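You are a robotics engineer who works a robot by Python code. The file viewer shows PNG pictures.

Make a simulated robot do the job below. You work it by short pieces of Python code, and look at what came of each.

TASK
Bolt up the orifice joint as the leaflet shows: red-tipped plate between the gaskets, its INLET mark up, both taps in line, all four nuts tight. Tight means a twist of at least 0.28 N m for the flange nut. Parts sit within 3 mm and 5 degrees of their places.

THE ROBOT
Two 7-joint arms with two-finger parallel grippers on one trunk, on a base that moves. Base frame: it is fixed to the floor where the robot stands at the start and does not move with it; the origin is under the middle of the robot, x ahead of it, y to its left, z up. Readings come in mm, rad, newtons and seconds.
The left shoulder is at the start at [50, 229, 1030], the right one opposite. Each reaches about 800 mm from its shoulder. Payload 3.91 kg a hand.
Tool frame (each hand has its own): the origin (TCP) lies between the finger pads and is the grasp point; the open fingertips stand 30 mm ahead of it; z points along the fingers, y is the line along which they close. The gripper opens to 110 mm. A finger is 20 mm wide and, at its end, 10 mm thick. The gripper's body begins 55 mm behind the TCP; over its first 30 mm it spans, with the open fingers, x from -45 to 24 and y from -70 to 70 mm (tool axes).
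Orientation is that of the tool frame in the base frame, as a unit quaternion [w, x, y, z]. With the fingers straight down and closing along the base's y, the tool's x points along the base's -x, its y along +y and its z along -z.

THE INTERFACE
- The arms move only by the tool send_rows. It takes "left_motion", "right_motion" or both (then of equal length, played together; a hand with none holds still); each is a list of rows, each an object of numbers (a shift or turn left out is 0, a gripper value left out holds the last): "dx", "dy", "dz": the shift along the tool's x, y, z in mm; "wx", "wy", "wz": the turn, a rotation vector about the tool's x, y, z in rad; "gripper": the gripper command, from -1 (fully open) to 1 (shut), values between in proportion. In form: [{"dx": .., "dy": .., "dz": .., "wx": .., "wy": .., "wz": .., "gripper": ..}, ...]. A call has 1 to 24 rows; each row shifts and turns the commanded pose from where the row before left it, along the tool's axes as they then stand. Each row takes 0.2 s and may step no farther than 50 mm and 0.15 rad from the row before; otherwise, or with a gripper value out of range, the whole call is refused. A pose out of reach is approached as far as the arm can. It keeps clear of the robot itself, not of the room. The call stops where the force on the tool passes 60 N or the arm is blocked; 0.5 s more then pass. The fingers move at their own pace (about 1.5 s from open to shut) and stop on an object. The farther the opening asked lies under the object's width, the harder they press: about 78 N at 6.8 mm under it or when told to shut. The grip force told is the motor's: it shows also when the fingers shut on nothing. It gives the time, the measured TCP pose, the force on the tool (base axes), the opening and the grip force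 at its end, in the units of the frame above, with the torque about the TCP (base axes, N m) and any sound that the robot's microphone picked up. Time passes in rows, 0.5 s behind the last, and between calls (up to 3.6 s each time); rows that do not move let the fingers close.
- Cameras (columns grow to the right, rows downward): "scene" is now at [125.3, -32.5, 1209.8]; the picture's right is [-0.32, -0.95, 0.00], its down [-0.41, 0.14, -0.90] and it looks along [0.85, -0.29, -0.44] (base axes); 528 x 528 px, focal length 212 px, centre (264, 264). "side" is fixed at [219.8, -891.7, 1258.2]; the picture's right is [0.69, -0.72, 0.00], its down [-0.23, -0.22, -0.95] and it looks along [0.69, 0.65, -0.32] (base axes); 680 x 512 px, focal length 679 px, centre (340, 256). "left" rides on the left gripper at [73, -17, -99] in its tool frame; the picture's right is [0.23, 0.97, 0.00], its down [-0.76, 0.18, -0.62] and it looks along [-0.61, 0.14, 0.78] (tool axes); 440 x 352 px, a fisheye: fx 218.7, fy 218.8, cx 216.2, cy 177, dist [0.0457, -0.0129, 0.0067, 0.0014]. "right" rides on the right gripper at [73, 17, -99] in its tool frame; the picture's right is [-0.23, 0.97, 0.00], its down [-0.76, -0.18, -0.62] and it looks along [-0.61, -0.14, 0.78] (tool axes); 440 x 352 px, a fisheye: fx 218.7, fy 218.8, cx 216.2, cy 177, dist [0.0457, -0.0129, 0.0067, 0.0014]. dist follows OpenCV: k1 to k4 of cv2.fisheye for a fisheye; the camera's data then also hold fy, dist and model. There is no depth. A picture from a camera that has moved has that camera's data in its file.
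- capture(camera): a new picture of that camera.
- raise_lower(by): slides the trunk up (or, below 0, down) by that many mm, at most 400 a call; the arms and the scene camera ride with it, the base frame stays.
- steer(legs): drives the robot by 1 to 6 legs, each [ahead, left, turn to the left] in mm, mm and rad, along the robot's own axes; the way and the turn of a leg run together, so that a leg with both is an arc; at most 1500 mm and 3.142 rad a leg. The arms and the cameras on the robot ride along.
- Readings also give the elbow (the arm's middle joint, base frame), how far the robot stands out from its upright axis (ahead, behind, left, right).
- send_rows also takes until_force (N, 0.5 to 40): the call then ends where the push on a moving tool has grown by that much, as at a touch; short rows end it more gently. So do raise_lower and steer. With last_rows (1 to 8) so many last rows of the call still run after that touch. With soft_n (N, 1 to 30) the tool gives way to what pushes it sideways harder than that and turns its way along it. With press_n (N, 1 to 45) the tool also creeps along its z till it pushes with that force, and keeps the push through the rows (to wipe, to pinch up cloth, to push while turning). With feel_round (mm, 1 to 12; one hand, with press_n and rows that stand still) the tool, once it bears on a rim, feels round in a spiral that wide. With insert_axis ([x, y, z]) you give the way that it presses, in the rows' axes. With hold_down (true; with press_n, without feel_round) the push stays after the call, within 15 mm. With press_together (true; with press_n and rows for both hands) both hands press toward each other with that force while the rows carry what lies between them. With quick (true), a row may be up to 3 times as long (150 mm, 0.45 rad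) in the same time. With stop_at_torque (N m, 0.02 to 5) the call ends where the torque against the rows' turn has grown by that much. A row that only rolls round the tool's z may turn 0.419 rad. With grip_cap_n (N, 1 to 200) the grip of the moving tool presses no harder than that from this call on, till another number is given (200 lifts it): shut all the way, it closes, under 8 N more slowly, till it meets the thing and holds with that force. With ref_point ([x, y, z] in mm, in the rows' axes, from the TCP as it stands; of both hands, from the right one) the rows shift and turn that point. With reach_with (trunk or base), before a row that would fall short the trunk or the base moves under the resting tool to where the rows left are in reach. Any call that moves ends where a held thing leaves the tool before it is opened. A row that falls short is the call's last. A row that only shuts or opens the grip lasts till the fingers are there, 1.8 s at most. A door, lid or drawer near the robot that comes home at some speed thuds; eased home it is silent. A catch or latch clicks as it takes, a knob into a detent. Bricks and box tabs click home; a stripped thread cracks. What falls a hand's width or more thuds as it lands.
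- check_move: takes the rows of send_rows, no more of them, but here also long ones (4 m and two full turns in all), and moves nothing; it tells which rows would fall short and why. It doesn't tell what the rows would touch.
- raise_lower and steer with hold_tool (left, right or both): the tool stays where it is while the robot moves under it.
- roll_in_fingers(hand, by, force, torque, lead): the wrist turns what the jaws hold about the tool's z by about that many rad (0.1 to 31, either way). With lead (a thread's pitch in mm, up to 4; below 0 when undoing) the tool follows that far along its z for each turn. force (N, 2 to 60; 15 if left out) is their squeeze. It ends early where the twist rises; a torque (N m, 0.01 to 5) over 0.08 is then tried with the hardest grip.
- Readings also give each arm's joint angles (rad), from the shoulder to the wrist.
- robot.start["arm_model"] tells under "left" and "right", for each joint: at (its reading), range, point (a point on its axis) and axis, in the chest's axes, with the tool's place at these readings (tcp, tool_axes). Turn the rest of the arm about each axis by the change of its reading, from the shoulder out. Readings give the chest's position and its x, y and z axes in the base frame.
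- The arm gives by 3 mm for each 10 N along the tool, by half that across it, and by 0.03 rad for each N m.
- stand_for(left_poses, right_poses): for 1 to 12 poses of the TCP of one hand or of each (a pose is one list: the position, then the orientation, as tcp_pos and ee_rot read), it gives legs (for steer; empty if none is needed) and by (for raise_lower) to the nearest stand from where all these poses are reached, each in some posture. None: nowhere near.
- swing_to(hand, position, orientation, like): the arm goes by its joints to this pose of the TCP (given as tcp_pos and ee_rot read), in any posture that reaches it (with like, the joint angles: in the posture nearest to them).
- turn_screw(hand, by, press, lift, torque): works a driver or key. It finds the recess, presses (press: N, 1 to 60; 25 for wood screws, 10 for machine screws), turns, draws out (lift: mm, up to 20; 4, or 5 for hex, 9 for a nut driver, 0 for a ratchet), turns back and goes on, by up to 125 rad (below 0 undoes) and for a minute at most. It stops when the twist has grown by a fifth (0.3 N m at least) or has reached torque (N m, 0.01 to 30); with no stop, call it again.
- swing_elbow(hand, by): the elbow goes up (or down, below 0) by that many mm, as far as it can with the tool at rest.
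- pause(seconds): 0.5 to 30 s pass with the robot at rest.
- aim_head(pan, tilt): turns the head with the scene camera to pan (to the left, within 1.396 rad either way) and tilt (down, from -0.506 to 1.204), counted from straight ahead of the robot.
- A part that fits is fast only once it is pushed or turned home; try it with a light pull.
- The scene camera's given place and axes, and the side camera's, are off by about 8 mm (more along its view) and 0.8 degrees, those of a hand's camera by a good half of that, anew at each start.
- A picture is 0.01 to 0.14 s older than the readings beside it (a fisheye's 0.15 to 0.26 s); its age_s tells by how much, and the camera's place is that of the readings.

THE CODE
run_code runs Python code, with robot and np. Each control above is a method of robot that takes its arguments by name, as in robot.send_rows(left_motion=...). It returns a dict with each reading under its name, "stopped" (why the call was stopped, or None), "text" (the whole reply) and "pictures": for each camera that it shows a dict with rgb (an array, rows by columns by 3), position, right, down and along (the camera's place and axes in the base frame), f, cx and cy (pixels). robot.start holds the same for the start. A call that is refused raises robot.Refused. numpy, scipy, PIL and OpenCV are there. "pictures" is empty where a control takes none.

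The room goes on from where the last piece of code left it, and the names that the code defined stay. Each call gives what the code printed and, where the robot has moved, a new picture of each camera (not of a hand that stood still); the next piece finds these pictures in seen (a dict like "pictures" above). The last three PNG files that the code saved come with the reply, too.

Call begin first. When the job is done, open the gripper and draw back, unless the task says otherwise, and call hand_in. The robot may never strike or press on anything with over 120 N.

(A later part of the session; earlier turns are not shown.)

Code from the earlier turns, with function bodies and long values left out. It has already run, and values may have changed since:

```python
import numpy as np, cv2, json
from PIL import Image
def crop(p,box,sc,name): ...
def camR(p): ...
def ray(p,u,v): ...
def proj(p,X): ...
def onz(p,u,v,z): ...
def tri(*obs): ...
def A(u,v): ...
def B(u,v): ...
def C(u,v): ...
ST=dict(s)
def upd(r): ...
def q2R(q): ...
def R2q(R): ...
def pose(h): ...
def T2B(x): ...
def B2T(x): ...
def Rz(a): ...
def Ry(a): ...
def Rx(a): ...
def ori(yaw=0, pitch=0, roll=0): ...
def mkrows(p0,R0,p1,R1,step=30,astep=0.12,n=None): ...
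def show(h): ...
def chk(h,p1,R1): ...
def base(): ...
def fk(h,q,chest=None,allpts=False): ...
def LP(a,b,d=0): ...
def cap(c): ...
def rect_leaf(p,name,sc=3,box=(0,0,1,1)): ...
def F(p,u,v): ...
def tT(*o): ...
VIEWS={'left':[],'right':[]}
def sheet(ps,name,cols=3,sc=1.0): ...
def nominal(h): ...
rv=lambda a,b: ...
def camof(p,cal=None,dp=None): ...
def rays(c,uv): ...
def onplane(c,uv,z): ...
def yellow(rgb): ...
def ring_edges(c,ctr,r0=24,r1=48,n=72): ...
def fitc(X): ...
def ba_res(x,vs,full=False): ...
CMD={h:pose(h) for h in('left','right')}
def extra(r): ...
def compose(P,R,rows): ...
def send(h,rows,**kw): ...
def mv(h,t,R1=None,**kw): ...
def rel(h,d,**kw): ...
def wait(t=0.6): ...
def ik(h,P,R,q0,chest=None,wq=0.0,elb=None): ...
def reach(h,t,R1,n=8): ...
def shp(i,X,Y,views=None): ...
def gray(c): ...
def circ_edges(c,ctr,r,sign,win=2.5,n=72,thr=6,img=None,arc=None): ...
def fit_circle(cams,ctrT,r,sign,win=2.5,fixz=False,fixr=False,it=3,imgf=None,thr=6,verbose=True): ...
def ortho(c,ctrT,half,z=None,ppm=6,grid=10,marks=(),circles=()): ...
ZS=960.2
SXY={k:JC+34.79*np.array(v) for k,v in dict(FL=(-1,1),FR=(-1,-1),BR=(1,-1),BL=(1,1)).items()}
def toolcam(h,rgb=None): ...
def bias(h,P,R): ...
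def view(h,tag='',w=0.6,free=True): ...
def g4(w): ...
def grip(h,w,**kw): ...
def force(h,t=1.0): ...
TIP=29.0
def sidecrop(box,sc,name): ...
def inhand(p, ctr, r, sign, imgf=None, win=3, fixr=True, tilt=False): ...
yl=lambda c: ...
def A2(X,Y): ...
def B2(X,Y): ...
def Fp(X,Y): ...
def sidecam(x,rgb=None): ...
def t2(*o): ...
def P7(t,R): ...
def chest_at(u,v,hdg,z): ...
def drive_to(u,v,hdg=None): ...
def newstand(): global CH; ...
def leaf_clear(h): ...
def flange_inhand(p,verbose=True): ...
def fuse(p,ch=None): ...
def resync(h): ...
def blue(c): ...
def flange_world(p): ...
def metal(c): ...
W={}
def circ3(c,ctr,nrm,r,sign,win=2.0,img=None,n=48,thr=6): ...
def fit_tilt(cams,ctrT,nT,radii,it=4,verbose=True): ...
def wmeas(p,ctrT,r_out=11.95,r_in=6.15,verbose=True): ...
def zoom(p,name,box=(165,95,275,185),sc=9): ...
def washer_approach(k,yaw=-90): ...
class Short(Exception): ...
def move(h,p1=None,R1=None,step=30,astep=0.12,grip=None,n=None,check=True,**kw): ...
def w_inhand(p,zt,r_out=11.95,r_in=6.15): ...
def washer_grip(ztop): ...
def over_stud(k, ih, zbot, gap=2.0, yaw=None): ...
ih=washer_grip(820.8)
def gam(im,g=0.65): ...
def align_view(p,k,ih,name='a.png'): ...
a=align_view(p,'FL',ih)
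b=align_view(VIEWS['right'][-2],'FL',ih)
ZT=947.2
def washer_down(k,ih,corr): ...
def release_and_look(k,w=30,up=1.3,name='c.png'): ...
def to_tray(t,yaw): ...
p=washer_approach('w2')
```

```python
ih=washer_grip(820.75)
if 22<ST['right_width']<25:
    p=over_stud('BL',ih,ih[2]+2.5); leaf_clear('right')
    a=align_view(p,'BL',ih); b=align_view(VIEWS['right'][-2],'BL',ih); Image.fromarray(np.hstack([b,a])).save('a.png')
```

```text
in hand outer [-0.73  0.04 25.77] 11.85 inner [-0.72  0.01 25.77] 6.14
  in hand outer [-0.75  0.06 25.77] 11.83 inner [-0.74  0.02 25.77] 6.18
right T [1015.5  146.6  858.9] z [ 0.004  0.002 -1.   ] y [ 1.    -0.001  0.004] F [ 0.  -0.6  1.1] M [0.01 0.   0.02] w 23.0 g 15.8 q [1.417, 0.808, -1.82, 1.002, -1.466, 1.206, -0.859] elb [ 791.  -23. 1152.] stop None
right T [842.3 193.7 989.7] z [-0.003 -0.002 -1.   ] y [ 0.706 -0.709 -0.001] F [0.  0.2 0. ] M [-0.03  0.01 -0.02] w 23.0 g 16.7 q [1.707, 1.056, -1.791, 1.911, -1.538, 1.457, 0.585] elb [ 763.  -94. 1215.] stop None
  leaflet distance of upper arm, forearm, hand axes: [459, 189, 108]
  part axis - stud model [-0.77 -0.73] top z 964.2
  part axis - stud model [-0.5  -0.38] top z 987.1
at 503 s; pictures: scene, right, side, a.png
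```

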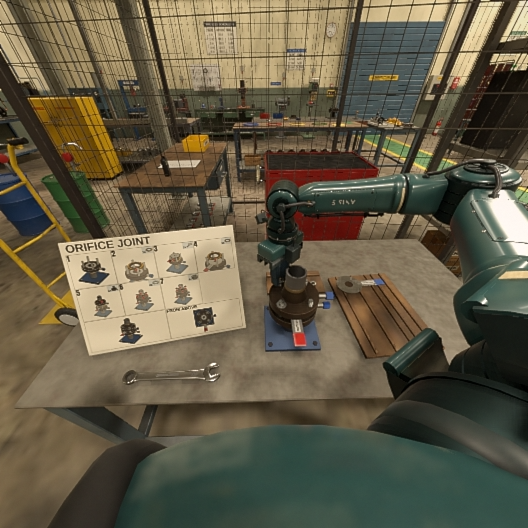

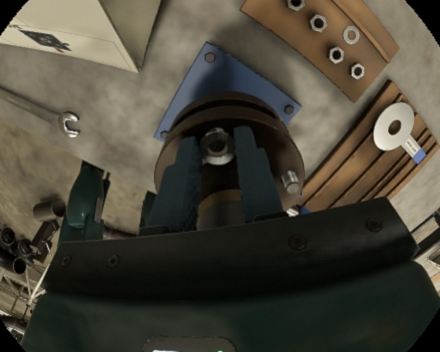

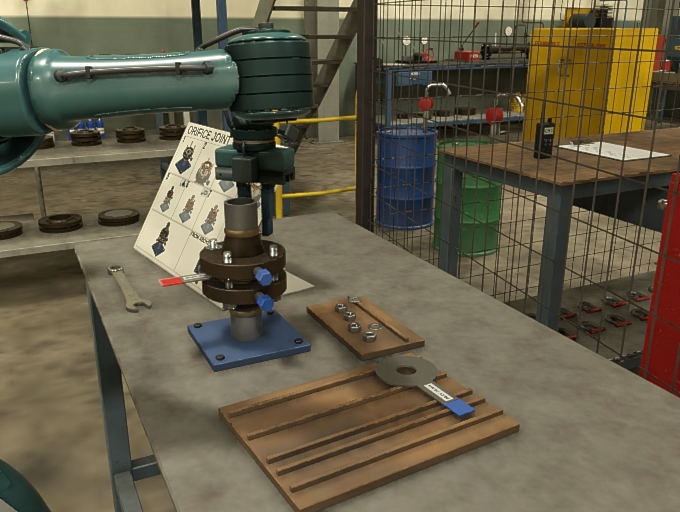

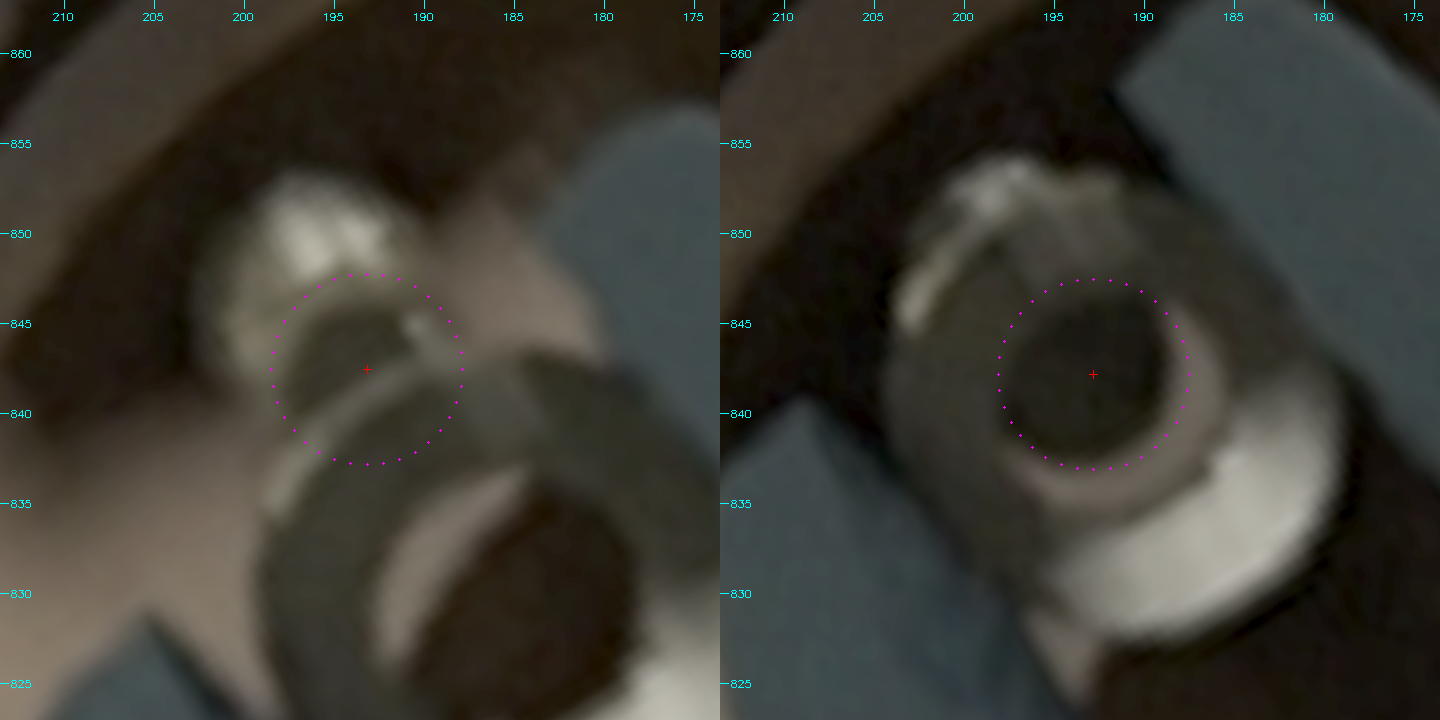

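```python
TIP=29.6
p=washer_down('BL',ih,(0.65,0.75))
```

```text
>> stopped in row 4 (right hand): the force on the tool changed by as much as was asked; the commanded pose now lies on the row's line, as far along as the tool got
right T [845.2 194.4 987.5] z [-0.003 -0.002 -1.   ] y [ 0.706 -0.709 -0.001] F [-0.1  0.4  0.6] M [-0.02 -0.03  0.  ] w 23.0 g 16.3 q [1.702, 1.052, -1.791, 1.906, -1.541, 1.452, 0.585] elb [ 766.  -93. 1214.] stop None
  in hand outer [-0.12  0.15 25.77] 12.2 inner [-1.09 -0.65 25.77] 5.87
at 506 s; pictures: scene, side, a.png
```

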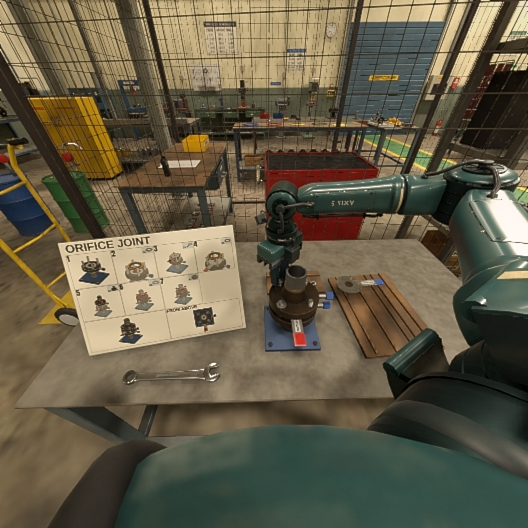

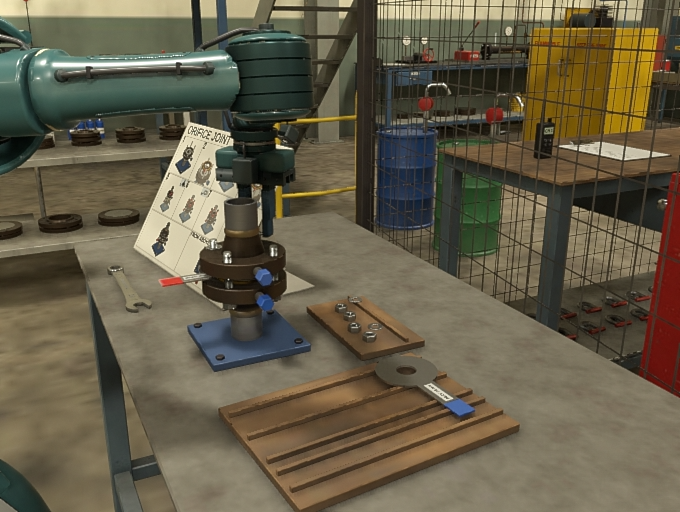

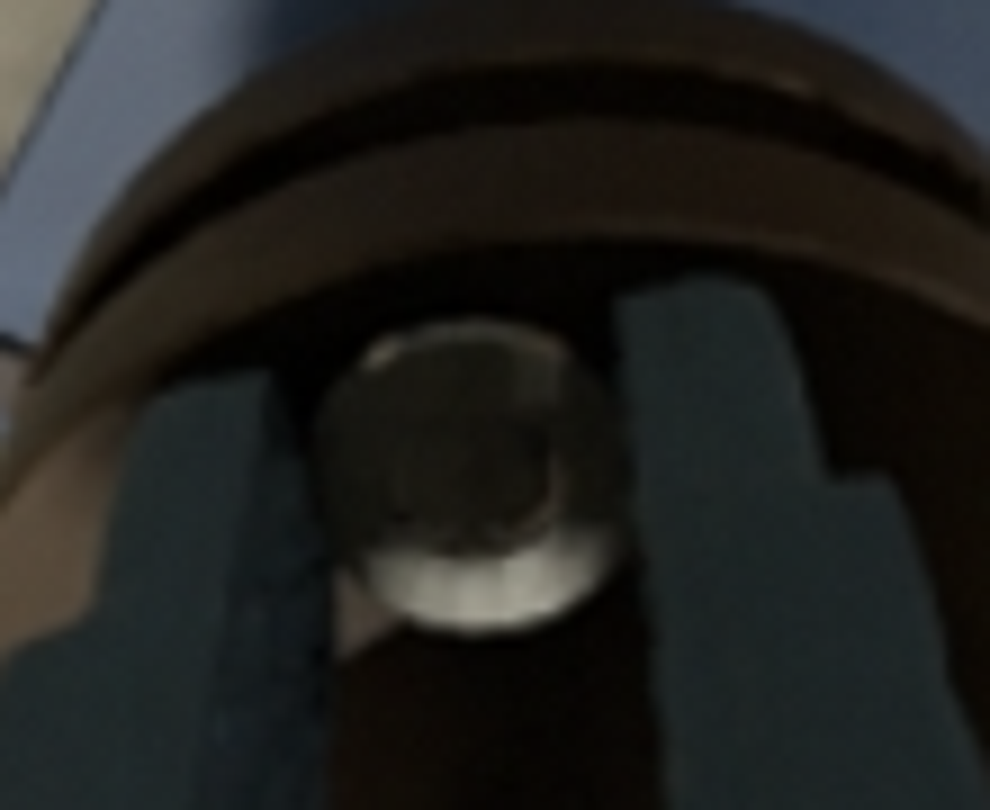

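```python
print(force('right',1.5), B2T(CMD['right'][0]), [B2T(x).round(1) for x in p['parts'][:3]])
c=camof(p); wc=B2T(p['P']+p['R']@ih); print(wc)
im=gam(ortho(c,[*SXY['BL'],ZS],18,ppm=20,grid=5,circles=[(wc[0],wc[1],5.3)],marks=[wc]),0.5)
im2=gam(ortho(c,[*SXY['BL'],wc[2]],18,ppm=20,grid=5,circles=[(wc[0],wc[1],6.3),(wc[0],wc[1],12)],marks=[wc]),0.5)
Image.fromarray(np.hstack([im,im2])).save('a.png')
```

```text
[ 0.01  -0.028 -0.15 ] [844.346 193.895 987.938] [array([845.2, 194.4, 987.5]), array([843.5, 195.7, 988.3]), array([843.7, 193.7, 988.4])]
[843.544 193.993 962.283]
at 507 s; pictures: scene, side, a.png
```

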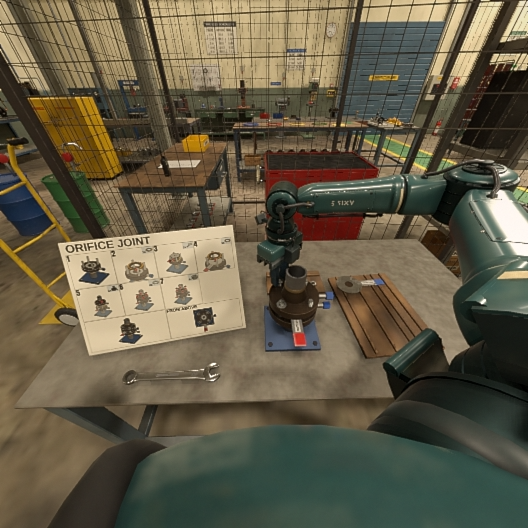

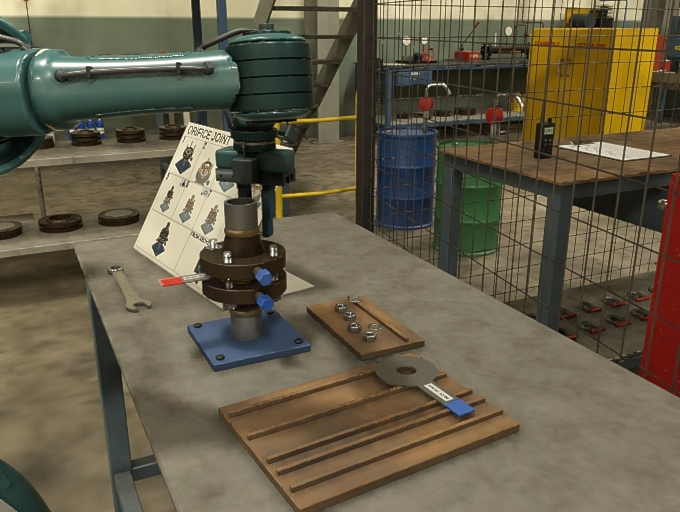

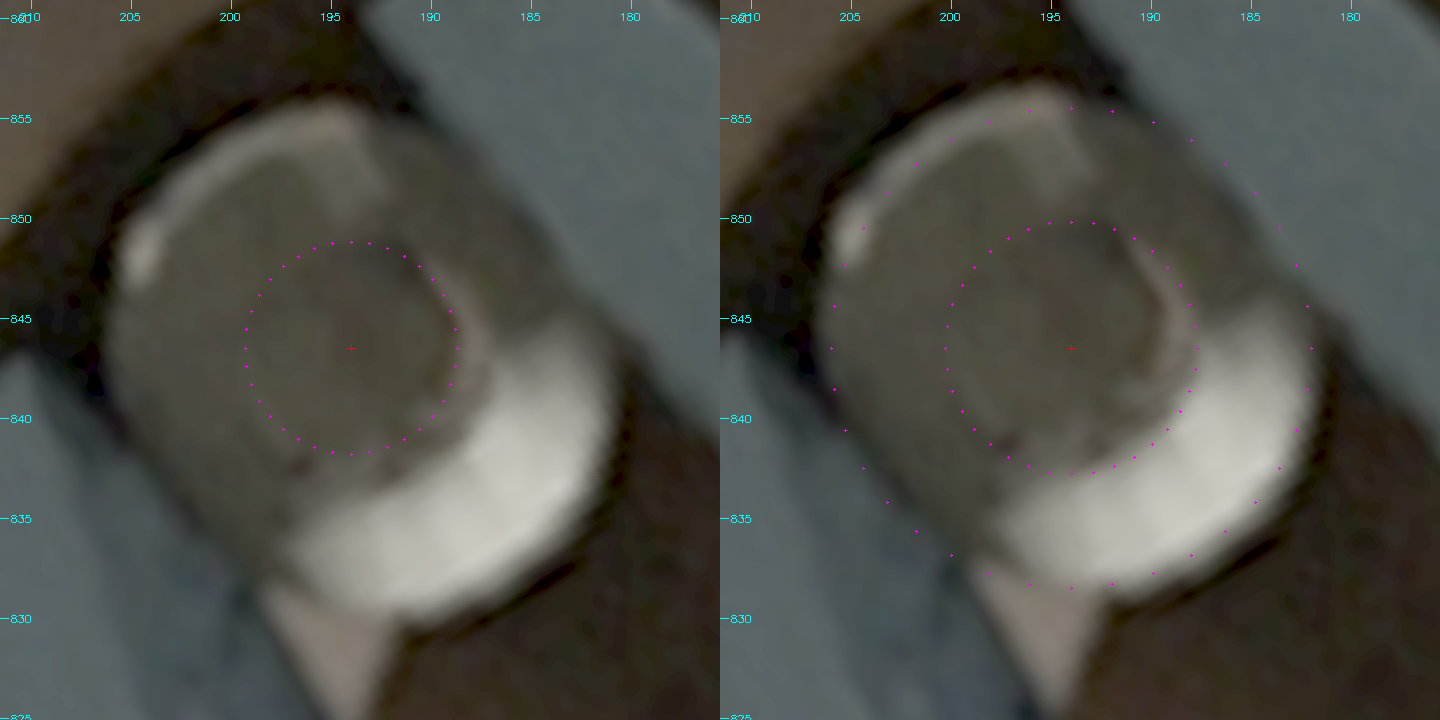

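```python
def stepdown(z1,dz=1.0,fmax=1.2):
    t=B2T(CMD['right'][0]); 
    for z in np.arange(t[2]-dz,z1-1e-6,-dz):
        mv('right',[t[0],t[1],z]); f=force('right',0.6); print('  ',round(z,1),f.round(1),B2T(ST['right_wrist_torque']).round(2))
        if f[2]>fmax: return True
    return False
stepdown(975)
p=view('right',free=False); show('right'); zoom(p,'a.png')
```

```text
986.9 [-0.6  0.4  0.3] [0.   0.   0.01]
   985.9 [-0.   0.2  0.1] [ 0.02 -0.03 -0.01]
   984.9 [-0.1  0.1 -0.1] [-0.02 -0.02 -0.01]
   983.9 [-0.  -0.2 -0. ] [-0.03  0.01  0.01]
   982.9 [-0.1 -0.3 -0.2] [ 0.01 -0.01  0.  ]
   981.9 [0.1 0.3 0.3] [ 0.01 -0.02  0.01]
   980.9 [ 0.6 -0.   0.1] [-0.01  0.02  0.  ]
   979.9 [-0.1  0.   0.2] [0.   0.02 0.01]
   978.9 [ 0.2 -0.2  0.1] [-0.    0.01 -0.02]
   977.9 [0.4 0.  0.3] [-0.01 -0.03  0.01]
   976.9 [ 0.1 -0.3  1.1] [ 0.03 -0.03 -0.03]
   975.9 [ 0.4 -0.2  3. ] [0.04 0.   0.02]
right T [843.5 194.5 976.7] z [-0.003 -0.002 -1.   ] y [ 0.706 -0.709 -0.001] F [ 0.5 -0.3  2.2] M [ 0.04 -0.    0.03] w 23.0 g 16.7 q [1.681, 1.052, -1.798, 1.908, -1.562, 1.431, 0.586] elb [ 767.  -91. 1210.] stop None
at 521 s; pictures: scene, right, side, a.png
```

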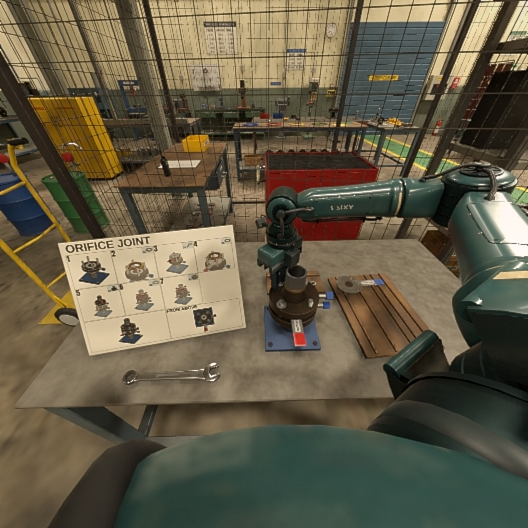

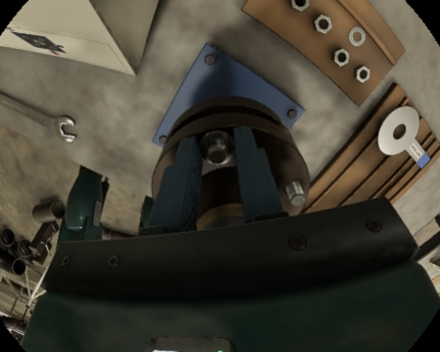

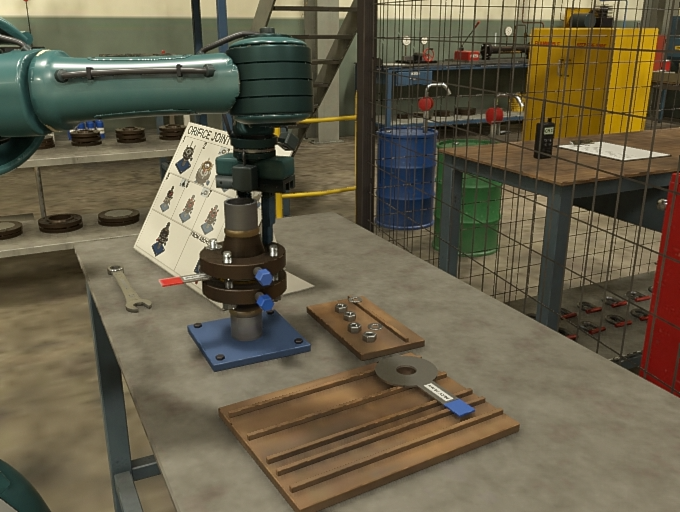

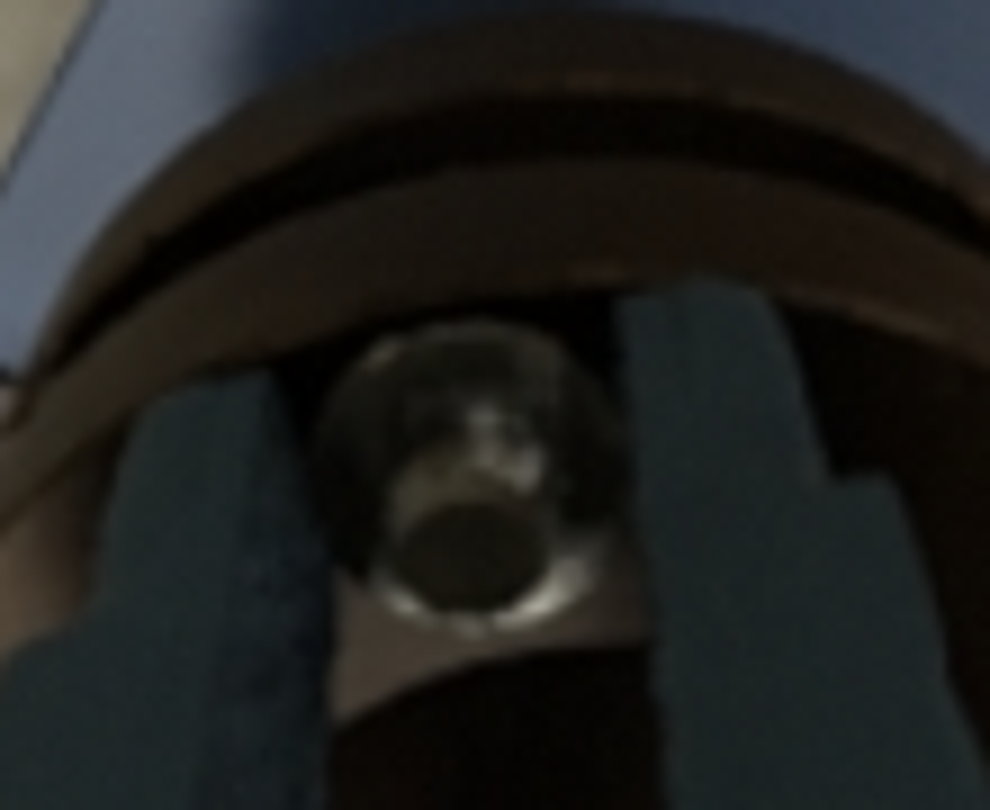

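```python
release_and_look('BL')
to_tray(W['w1'],-90); p=washer_approach('w1'); leaf_clear('right')
d=wmeas(p,W['w1'])-B2T(p['P'])
if np.abs(d[:2]).max()<1.3 and not ST['stopped']:
    ih=washer_grip(820.8)
    if 22<ST['right_width']<25:
        p=over_stud('BR',ih,ih[2]+2.5)
        a=align_view(p,'BR',ih); b=align_view(VIEWS['right'][-2],'BR',ih); Image.fromarray(np.hstack([b,a])).save('a.png')
```

```text
outer [1014.36  194.46  820.8 ] 11.91 inner [1014.29  194.42  820.8 ] 6.14 tcp [1015.4   194.53  856.77] rel [ -1.07  -0.09 -35.97]
  outer [1014.87  194.08  820.8 ] 11.94 inner [1014.84  194.08  820.8 ] 6.16 tcp [1014.86  194.57  847.05] rel [  0.    -0.48 -26.25]
right T [1015.6  195.2  847.2] z [ 0.002  0.003 -1.   ] y [1.    0.001 0.002] F [0.4 0.8 0.3] M [-0.02 -0.02 -0.03] w 30.3 g 0.1 q [1.351, 0.674, -1.723, 0.887, -1.52, 1.234, -0.831] elb [ 791.   17. 1135.] stop None
  leaflet distance of upper arm, forearm, hand axes: [326, 127, 127]
  outer [1014.87  194.08  820.8 ] 11.94 inner [1014.84  194.08  820.8 ] 6.16 tcp [1014.86  194.57  847.05] rel [  0.    -0.48 -26.25]
  in hand outer [-0.61  0.05 26.25] 11.89 inner [-0.6   0.04 26.25] 6.15
  in hand outer [-0.62  0.06 26.25] 11.86 inner [-0.62  0.04 26.25] 6.19
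right T [1015.2  193.8  859.5] z [ 0.001  0.004 -1.   ] y [ 1.    -0.001  0.001] F [-0.9  0.4  0. ] M [0.   0.   0.05] w 22.9 g 15.7 q [1.374, 0.691, -1.721, 0.918, -1.522, 1.257, -0.819] elb [ 791.   12. 1140.] stop None
right T [844.2 123.7 991.6] z [ 0.  0. -1.] y [-0.707 -0.708  0.   ] F [-0.6  0.6  0.2] M [-0.02 -0.01  0.01] w 22.9 g 16.1 q [1.628, 1.286, -1.695, 2.0, -1.585, 1.501, 2.021] elb [ 730. -151. 1204.] stop None
  part axis - stud model [ 0.49 -0.05] top z 964.9
  part axis - stud model [-0.34  0.04] top z 987.5
at 548 s; pictures: scene, right, side, c.png, a.png
```

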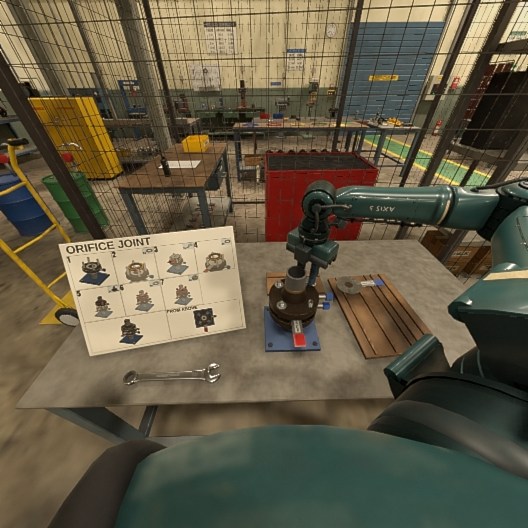

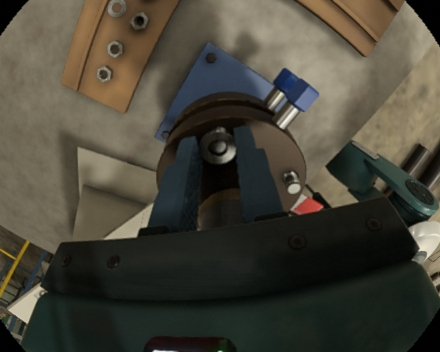

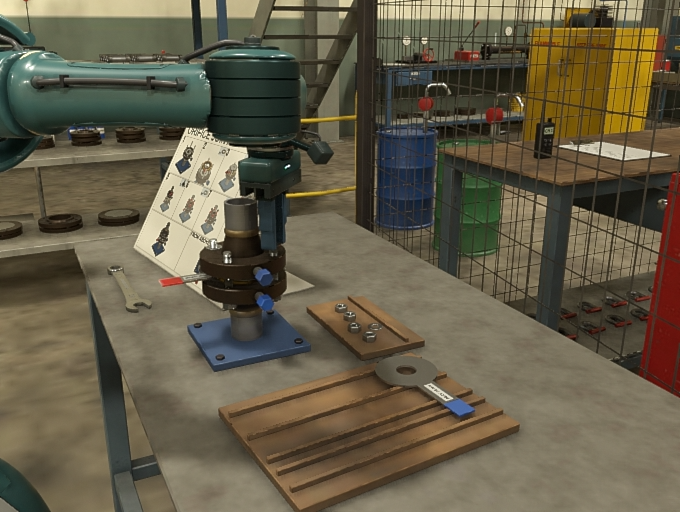

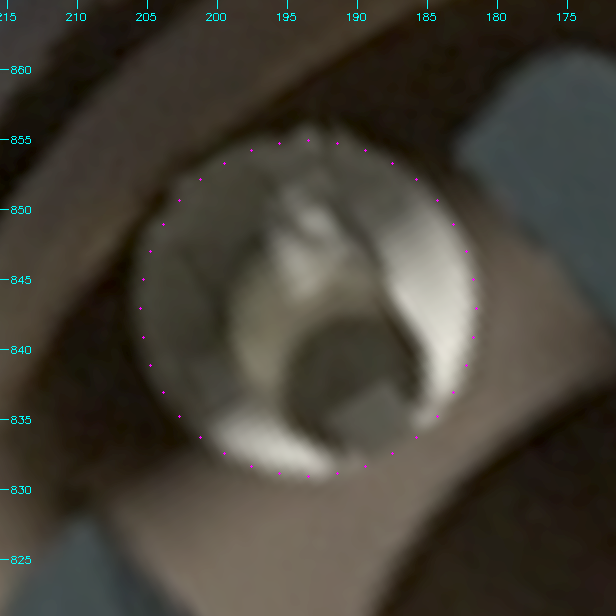

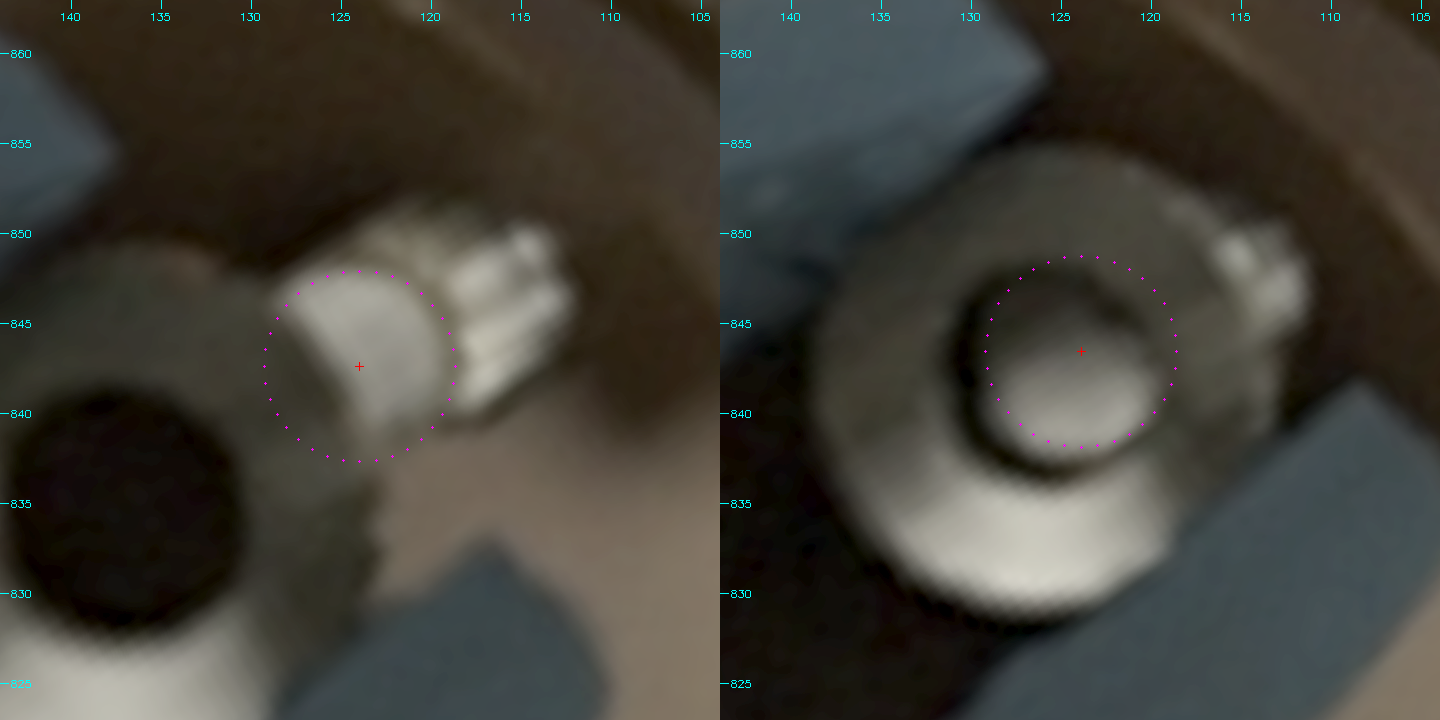

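```python
rel('right',[-0.55,0.25,0])
stepdown(975)
p=view('right',free=False); show('right'); zoom(p,'a.png')
```

```text
990.0 [ 0.3 -0.2  0.3] [-0.01 -0.    0.  ]
   989.0 [-0.1  0.2 -0.2] [0.01 0.01 0.01]
   988.0 [-0.   0.1  0.2] [-0.01 -0.04 -0.02]
   987.0 [ 0.7 -1.8  0.5] [-0.04 -0.04 -0.01]
   986.0 [ 0.3 -0.5  0.3] [ 0.01 -0.02 -0.02]
   985.0 [ 0.8 -0.3  0.6] [-0.01 -0.    0.  ]
   984.0 [ 0.3 -0.   0. ] [ 0.01 -0.05 -0.02]
   983.0 [-0.3  0.   0.2] [ 0.01 -0.02 -0.02]
   982.0 [-0.1 -0.3  0.3] [ 0.01 -0.02  0.03]
   981.0 [ 0.2 -0.2 -0.3] [ 0.02  0.01 -0.02]
   980.0 [-0.2  0.   0.1] [ 0.   -0.01  0.01]
   979.0 [ 0.  -0.2 -0.3] [ 0.01  0.03 -0.01]
   978.0 [ 0.2 -0.1  1. ] [-0.01  0.05  0.01]
   977.0 [ 0.1 -2.2  2.9] [-0.02 -0.02 -0.02]
right T [843.2 124.7 978.1] z [-0.    -0.002 -1.   ] y [-0.707 -0.708  0.002] F [-0.4 -2.4  3.1] M [-0.05 -0.01  0.01] w 22.9 g 16.2 q [1.599, 1.281, -1.707, 1.997, -1.609, 1.47, 2.026] elb [ 730. -150. 1198.] stop None
at 564 s; pictures: scene, right, side, a.png
```

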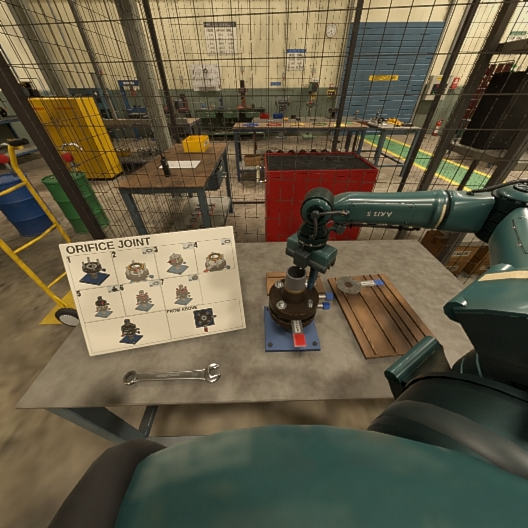

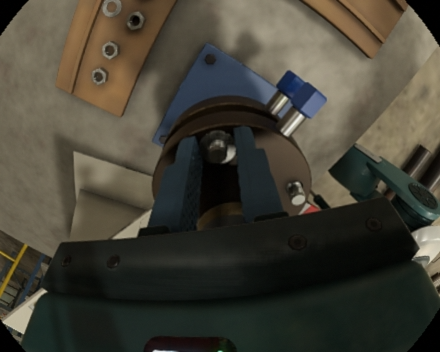

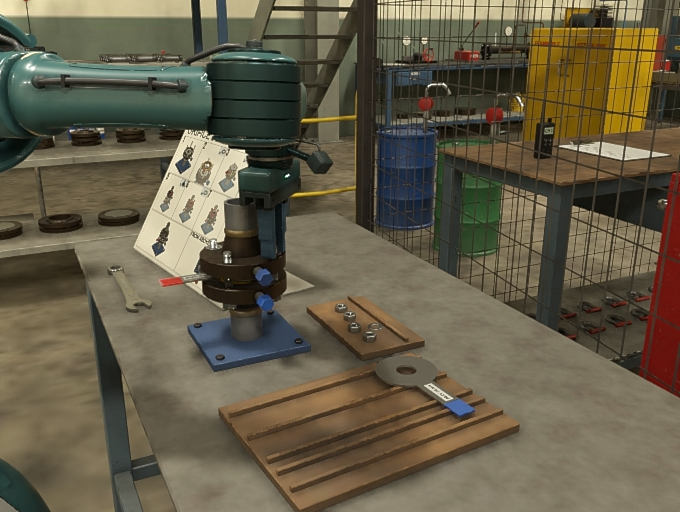

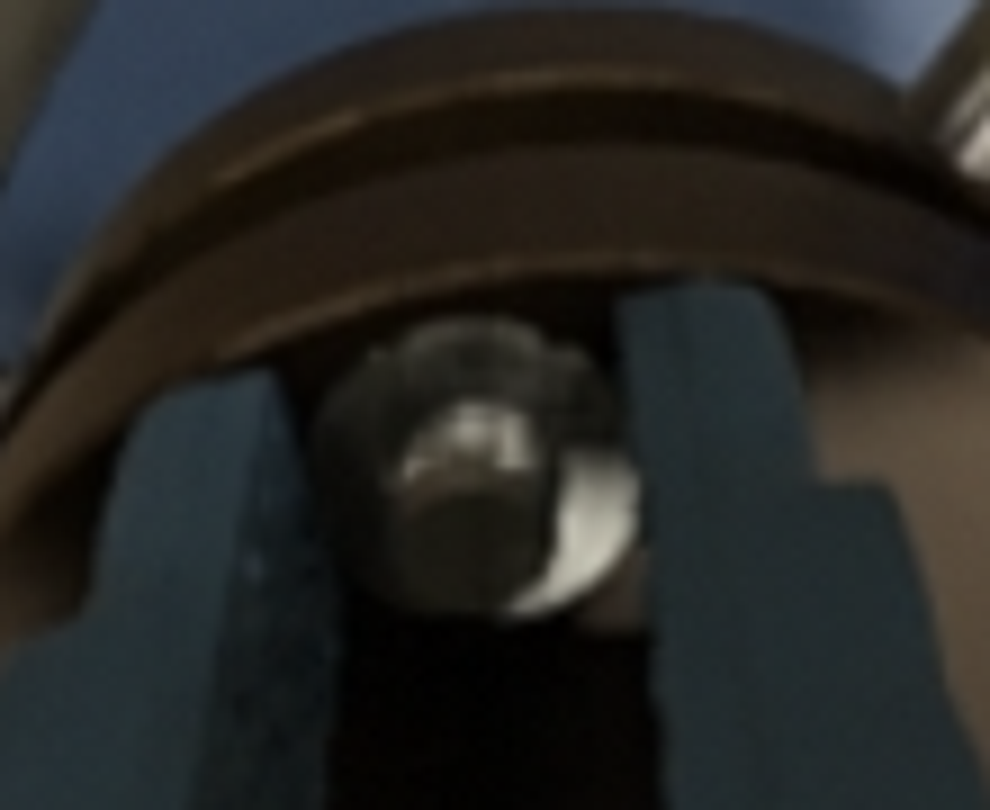

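```python
release_and_look('BR')
W['w3']=np.array([999.7,95.8,814.3])
w=W['w3']; mv('right',[w[0]-30,w[1],1072],ori(-110)); mv('right',[w[0],w[1],950],ori(0)); 
mv('right',[w[0],w[1],880],grip=g4(32)); p=view('right'); wmeas(p,w)
mv('right',[w[0],w[1],852],step=10); p=view('right'); a=wmeas(p,w); d=a[:2]-B2T(p['P'])[:2]
t=B2T(CMD['right'][0])[:2]+d+[-0.3,0]
r=mv('right',[*t,844],step=2,until_force=3); show('right')
stepdown(839,0.5,1.0)
p=view('right',free=False); wmeas(p,w); zoom(p,'a.png'); sidecrop((330,270,440,360),8,'b.png')
```

```text
outer [999.28  95.76 814.3 ] 11.78 inner [999.22  95.78 814.3 ] 6.15 tcp [999.89  95.71 880.93] rel [ -0.64   0.06 -66.63]
  outer [999.21  96.31 814.3 ] 11.82 inner [999.21  96.31 814.3 ] 6.12 tcp [999.72  96.33 852.67] rel [ -0.51  -0.02 -38.37]
right T [998.4  94.9 843.1] z [ 0.006  0.003 -1.   ] y [-0.     1.     0.003] F [-1.  -0.2 -0.1] M [-0.02 -0.03  0.  ] w 32.0 g 0.1 q [1.279, 0.965, -1.641, 1.138, -1.595, 1.215, -2.436] elb [ 771.  -72. 1140.] stop None
   843.5 [-0.5 -0.2 -0.1] [ 0.03 -0.01 -0.02]
   843.0 [0.  0.  0.1] [-0.01 -0.    0.  ]
   842.5 [ 0.1  0.  -0.1] [-0.04  0.03  0.01]
   842.0 [ 0.4 -0.2  0.1] [-0.04  0.01 -0.06]
   841.5 [-0.3 -0.2  0.4] [ 0.02 -0.02  0.  ]
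   841.0 [ 0.2  0.  -0.2] [-0.01 -0.01  0.02]
   840.5 [ 0.1  0.2 -0.2] [0.02 0.02 0.05]
   840.0 [-0.   0.3  2.1] [-0.09  0.05  0.01]
  outer [999.31  95.74 814.3 ] 11.87 inner [999.28  95.8  814.3 ] 6.14 tcp [998.74  95.88 842.09] rel [  0.55  -0.11 -27.79]
at 589 s; pictures: scene, right, side, c.png, a.png, b.png
```

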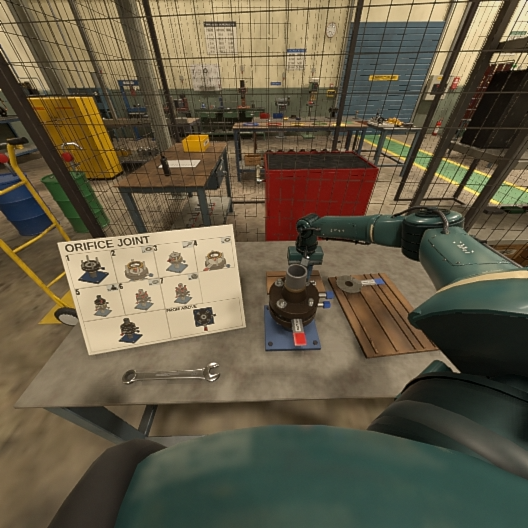

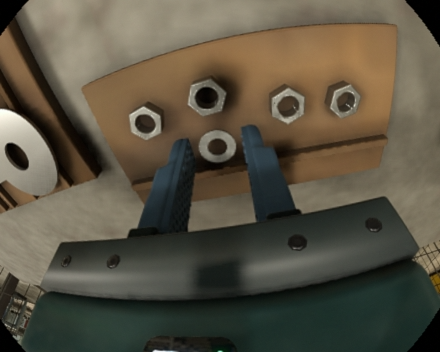

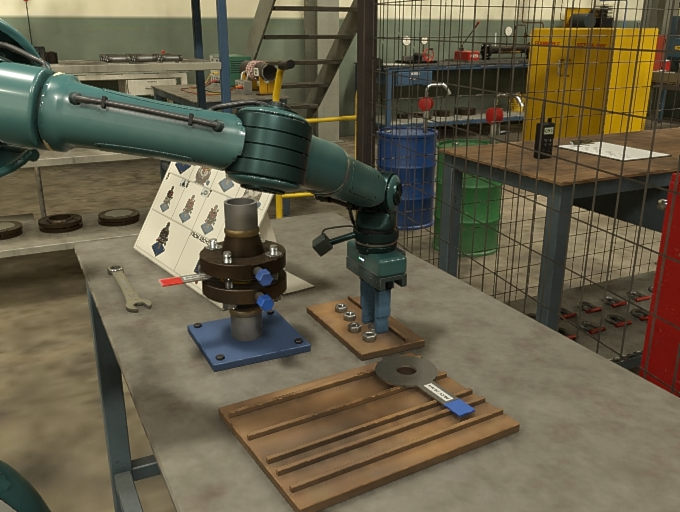

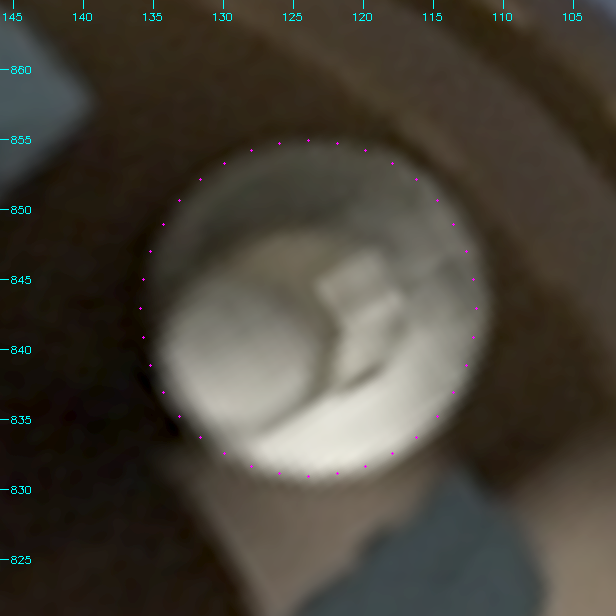

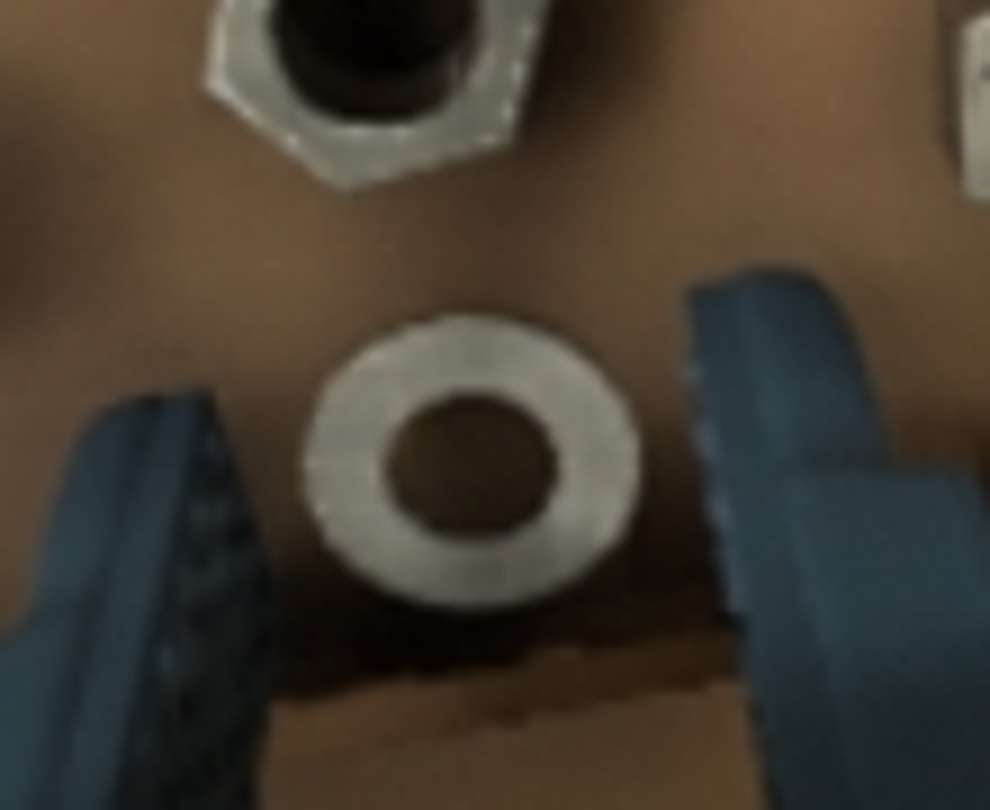

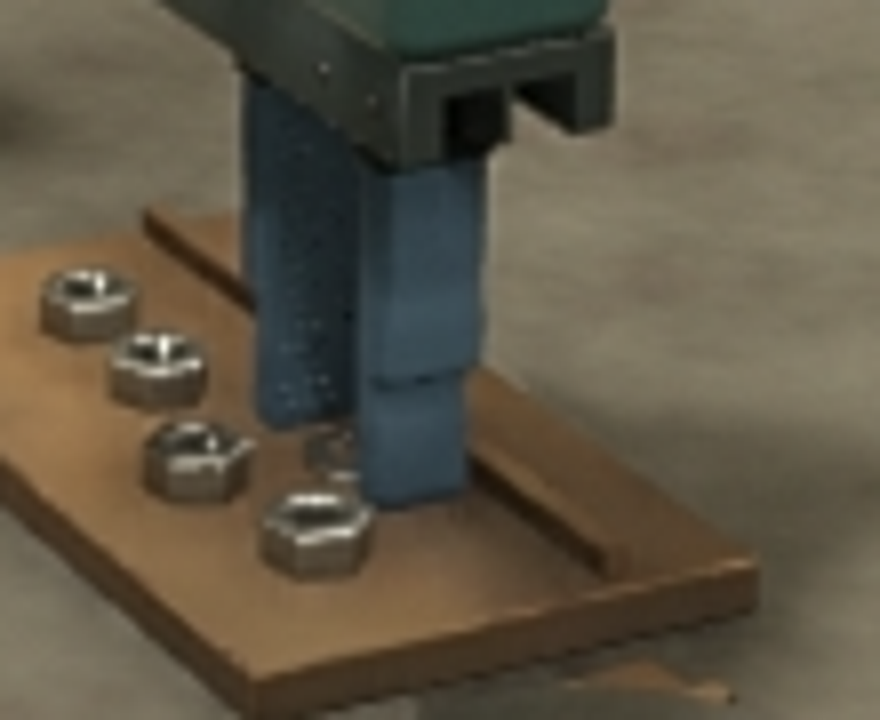

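```python
rel('right',[0,0,0.55])
ih=washer_grip(B2T(VIEWS['right'][-1]['P'])[2]-27.3)
zoom(VIEWS['right'][-1],'b.png')
if 22<ST['right_width']<25:
    p=over_stud('FR',ih,ih[2]+2.5)
    a=align_view(p,'FR',ih); b=align_view(VIEWS['right'][-2],'FR',ih); Image.fromarray(np.hstack([b,a])).save('a.png')
```

```text
in hand outer [-0.09 -0.06 27.3 ] 11.67 inner [-0.08  0.21 27.3 ] 6.06
  in hand outer [-0.01 -0.03 27.3 ] 11.67 inner [-0.05  0.19 27.3 ] 6.02
right T [998.3  95.7 853.2] z [ 0.008  0.001 -1.   ] y [-0.     1.     0.001] F [ 0.8 -0.7  0.6] M [0.01 0.01 0.  ] w 21.6 g 15.8 q [1.295, 0.977, -1.637, 1.155, -1.599, 1.236, -2.429] elb [ 768.  -72. 1140.] stop None
at 594 s; pictures: scene, right, side, b.png
```

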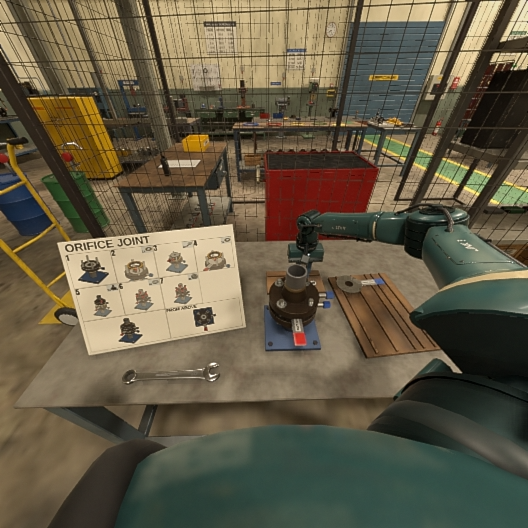

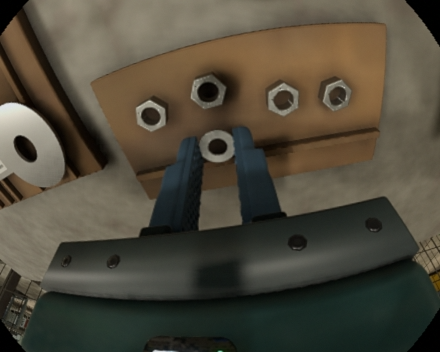

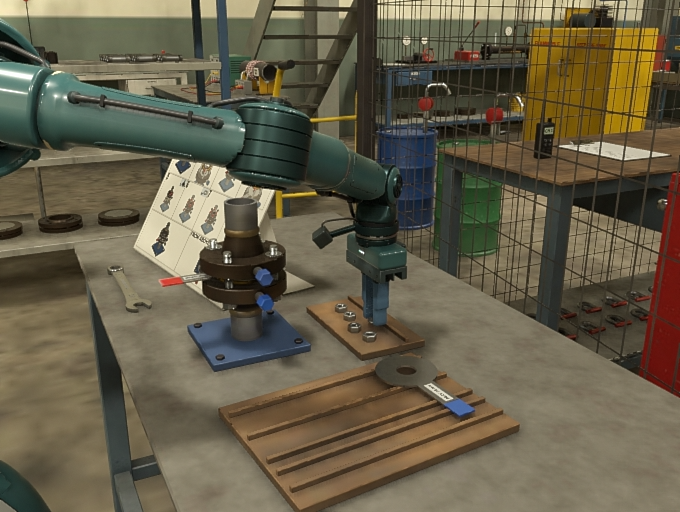

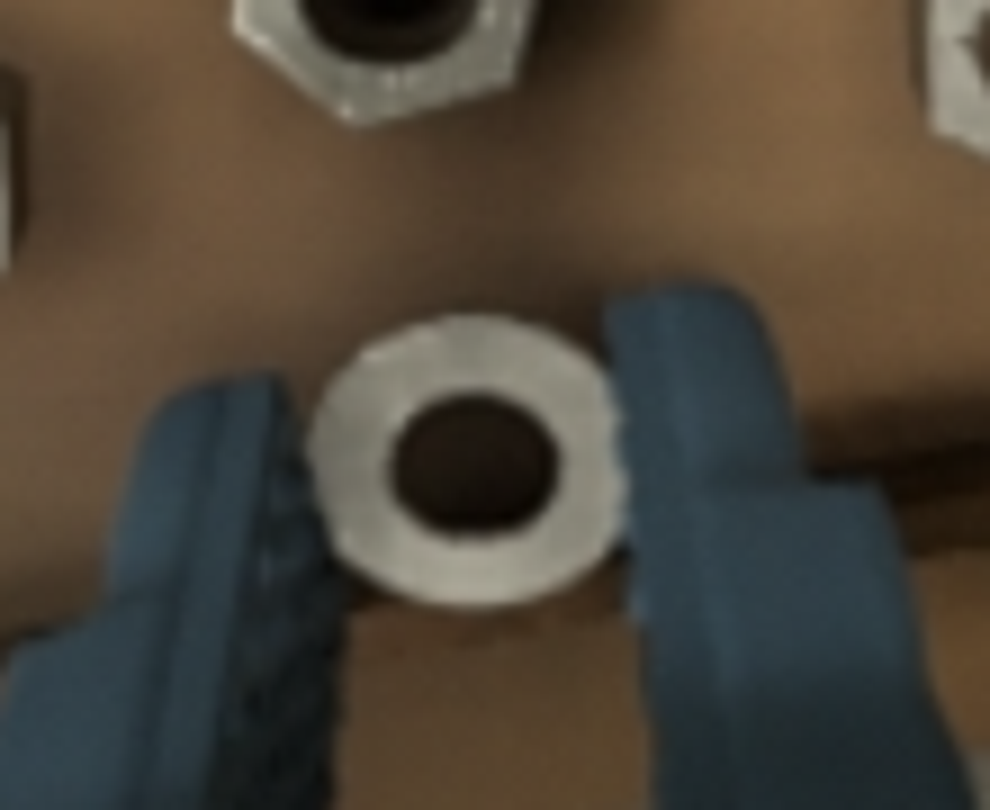

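```python
wait(2.0); p=view('right'); ih2=w_inhand(p,27.3); show('right')
if ST['right_width']>21.0:
    ih=np.array([-0.05,0.1,27.3])
    p=over_stud('FR',ih,ih[2]+2.5); w_inhand(p,27.3)
    a=align_view(p,'FR',ih); b=align_view(VIEWS['right'][-2],'FR',ih); Image.fromarray(np.hstack([b,a])).save('a.png')
```

```text
in hand outer [ 0.   -0.03 27.3 ] 11.67 inner [-0.06  0.19 27.3 ] 6.02
right T [998.3  95.7 853.1] z [ 0.008  0.001 -1.   ] y [-0.     1.     0.001] F [ 0.6  0.5 -0.4] M [-0.01  0.04 -0.02] w 21.6 g 16.1 q [1.295, 0.977, -1.637, 1.155, -1.599, 1.236, -2.429] elb [ 768.  -72. 1140.] stop None
right T [774.5 125.5 993.5] z [ 0.001 -0.002 -1.   ] y [-0.703  0.711 -0.002] F [ 0.7 -0.1 -0.2] M [-0.01 -0.03 -0.02] w 21.6 g 16.0 q [1.532, 1.358, -1.585, 2.26, -1.609, 1.538, -2.496] elb [ 711. -169. 1197.] stop None
  in hand outer [ 0.35 -0.1  27.3 ] 12.05 inner [ 0.59  0.44 27.3 ] 6.04
  part axis - stud model [0.29 0.64] top z 964.9
  part axis - stud model [0.1  0.44] top z 988.4
at 605 s; pictures: scene, right, side, a.png
```

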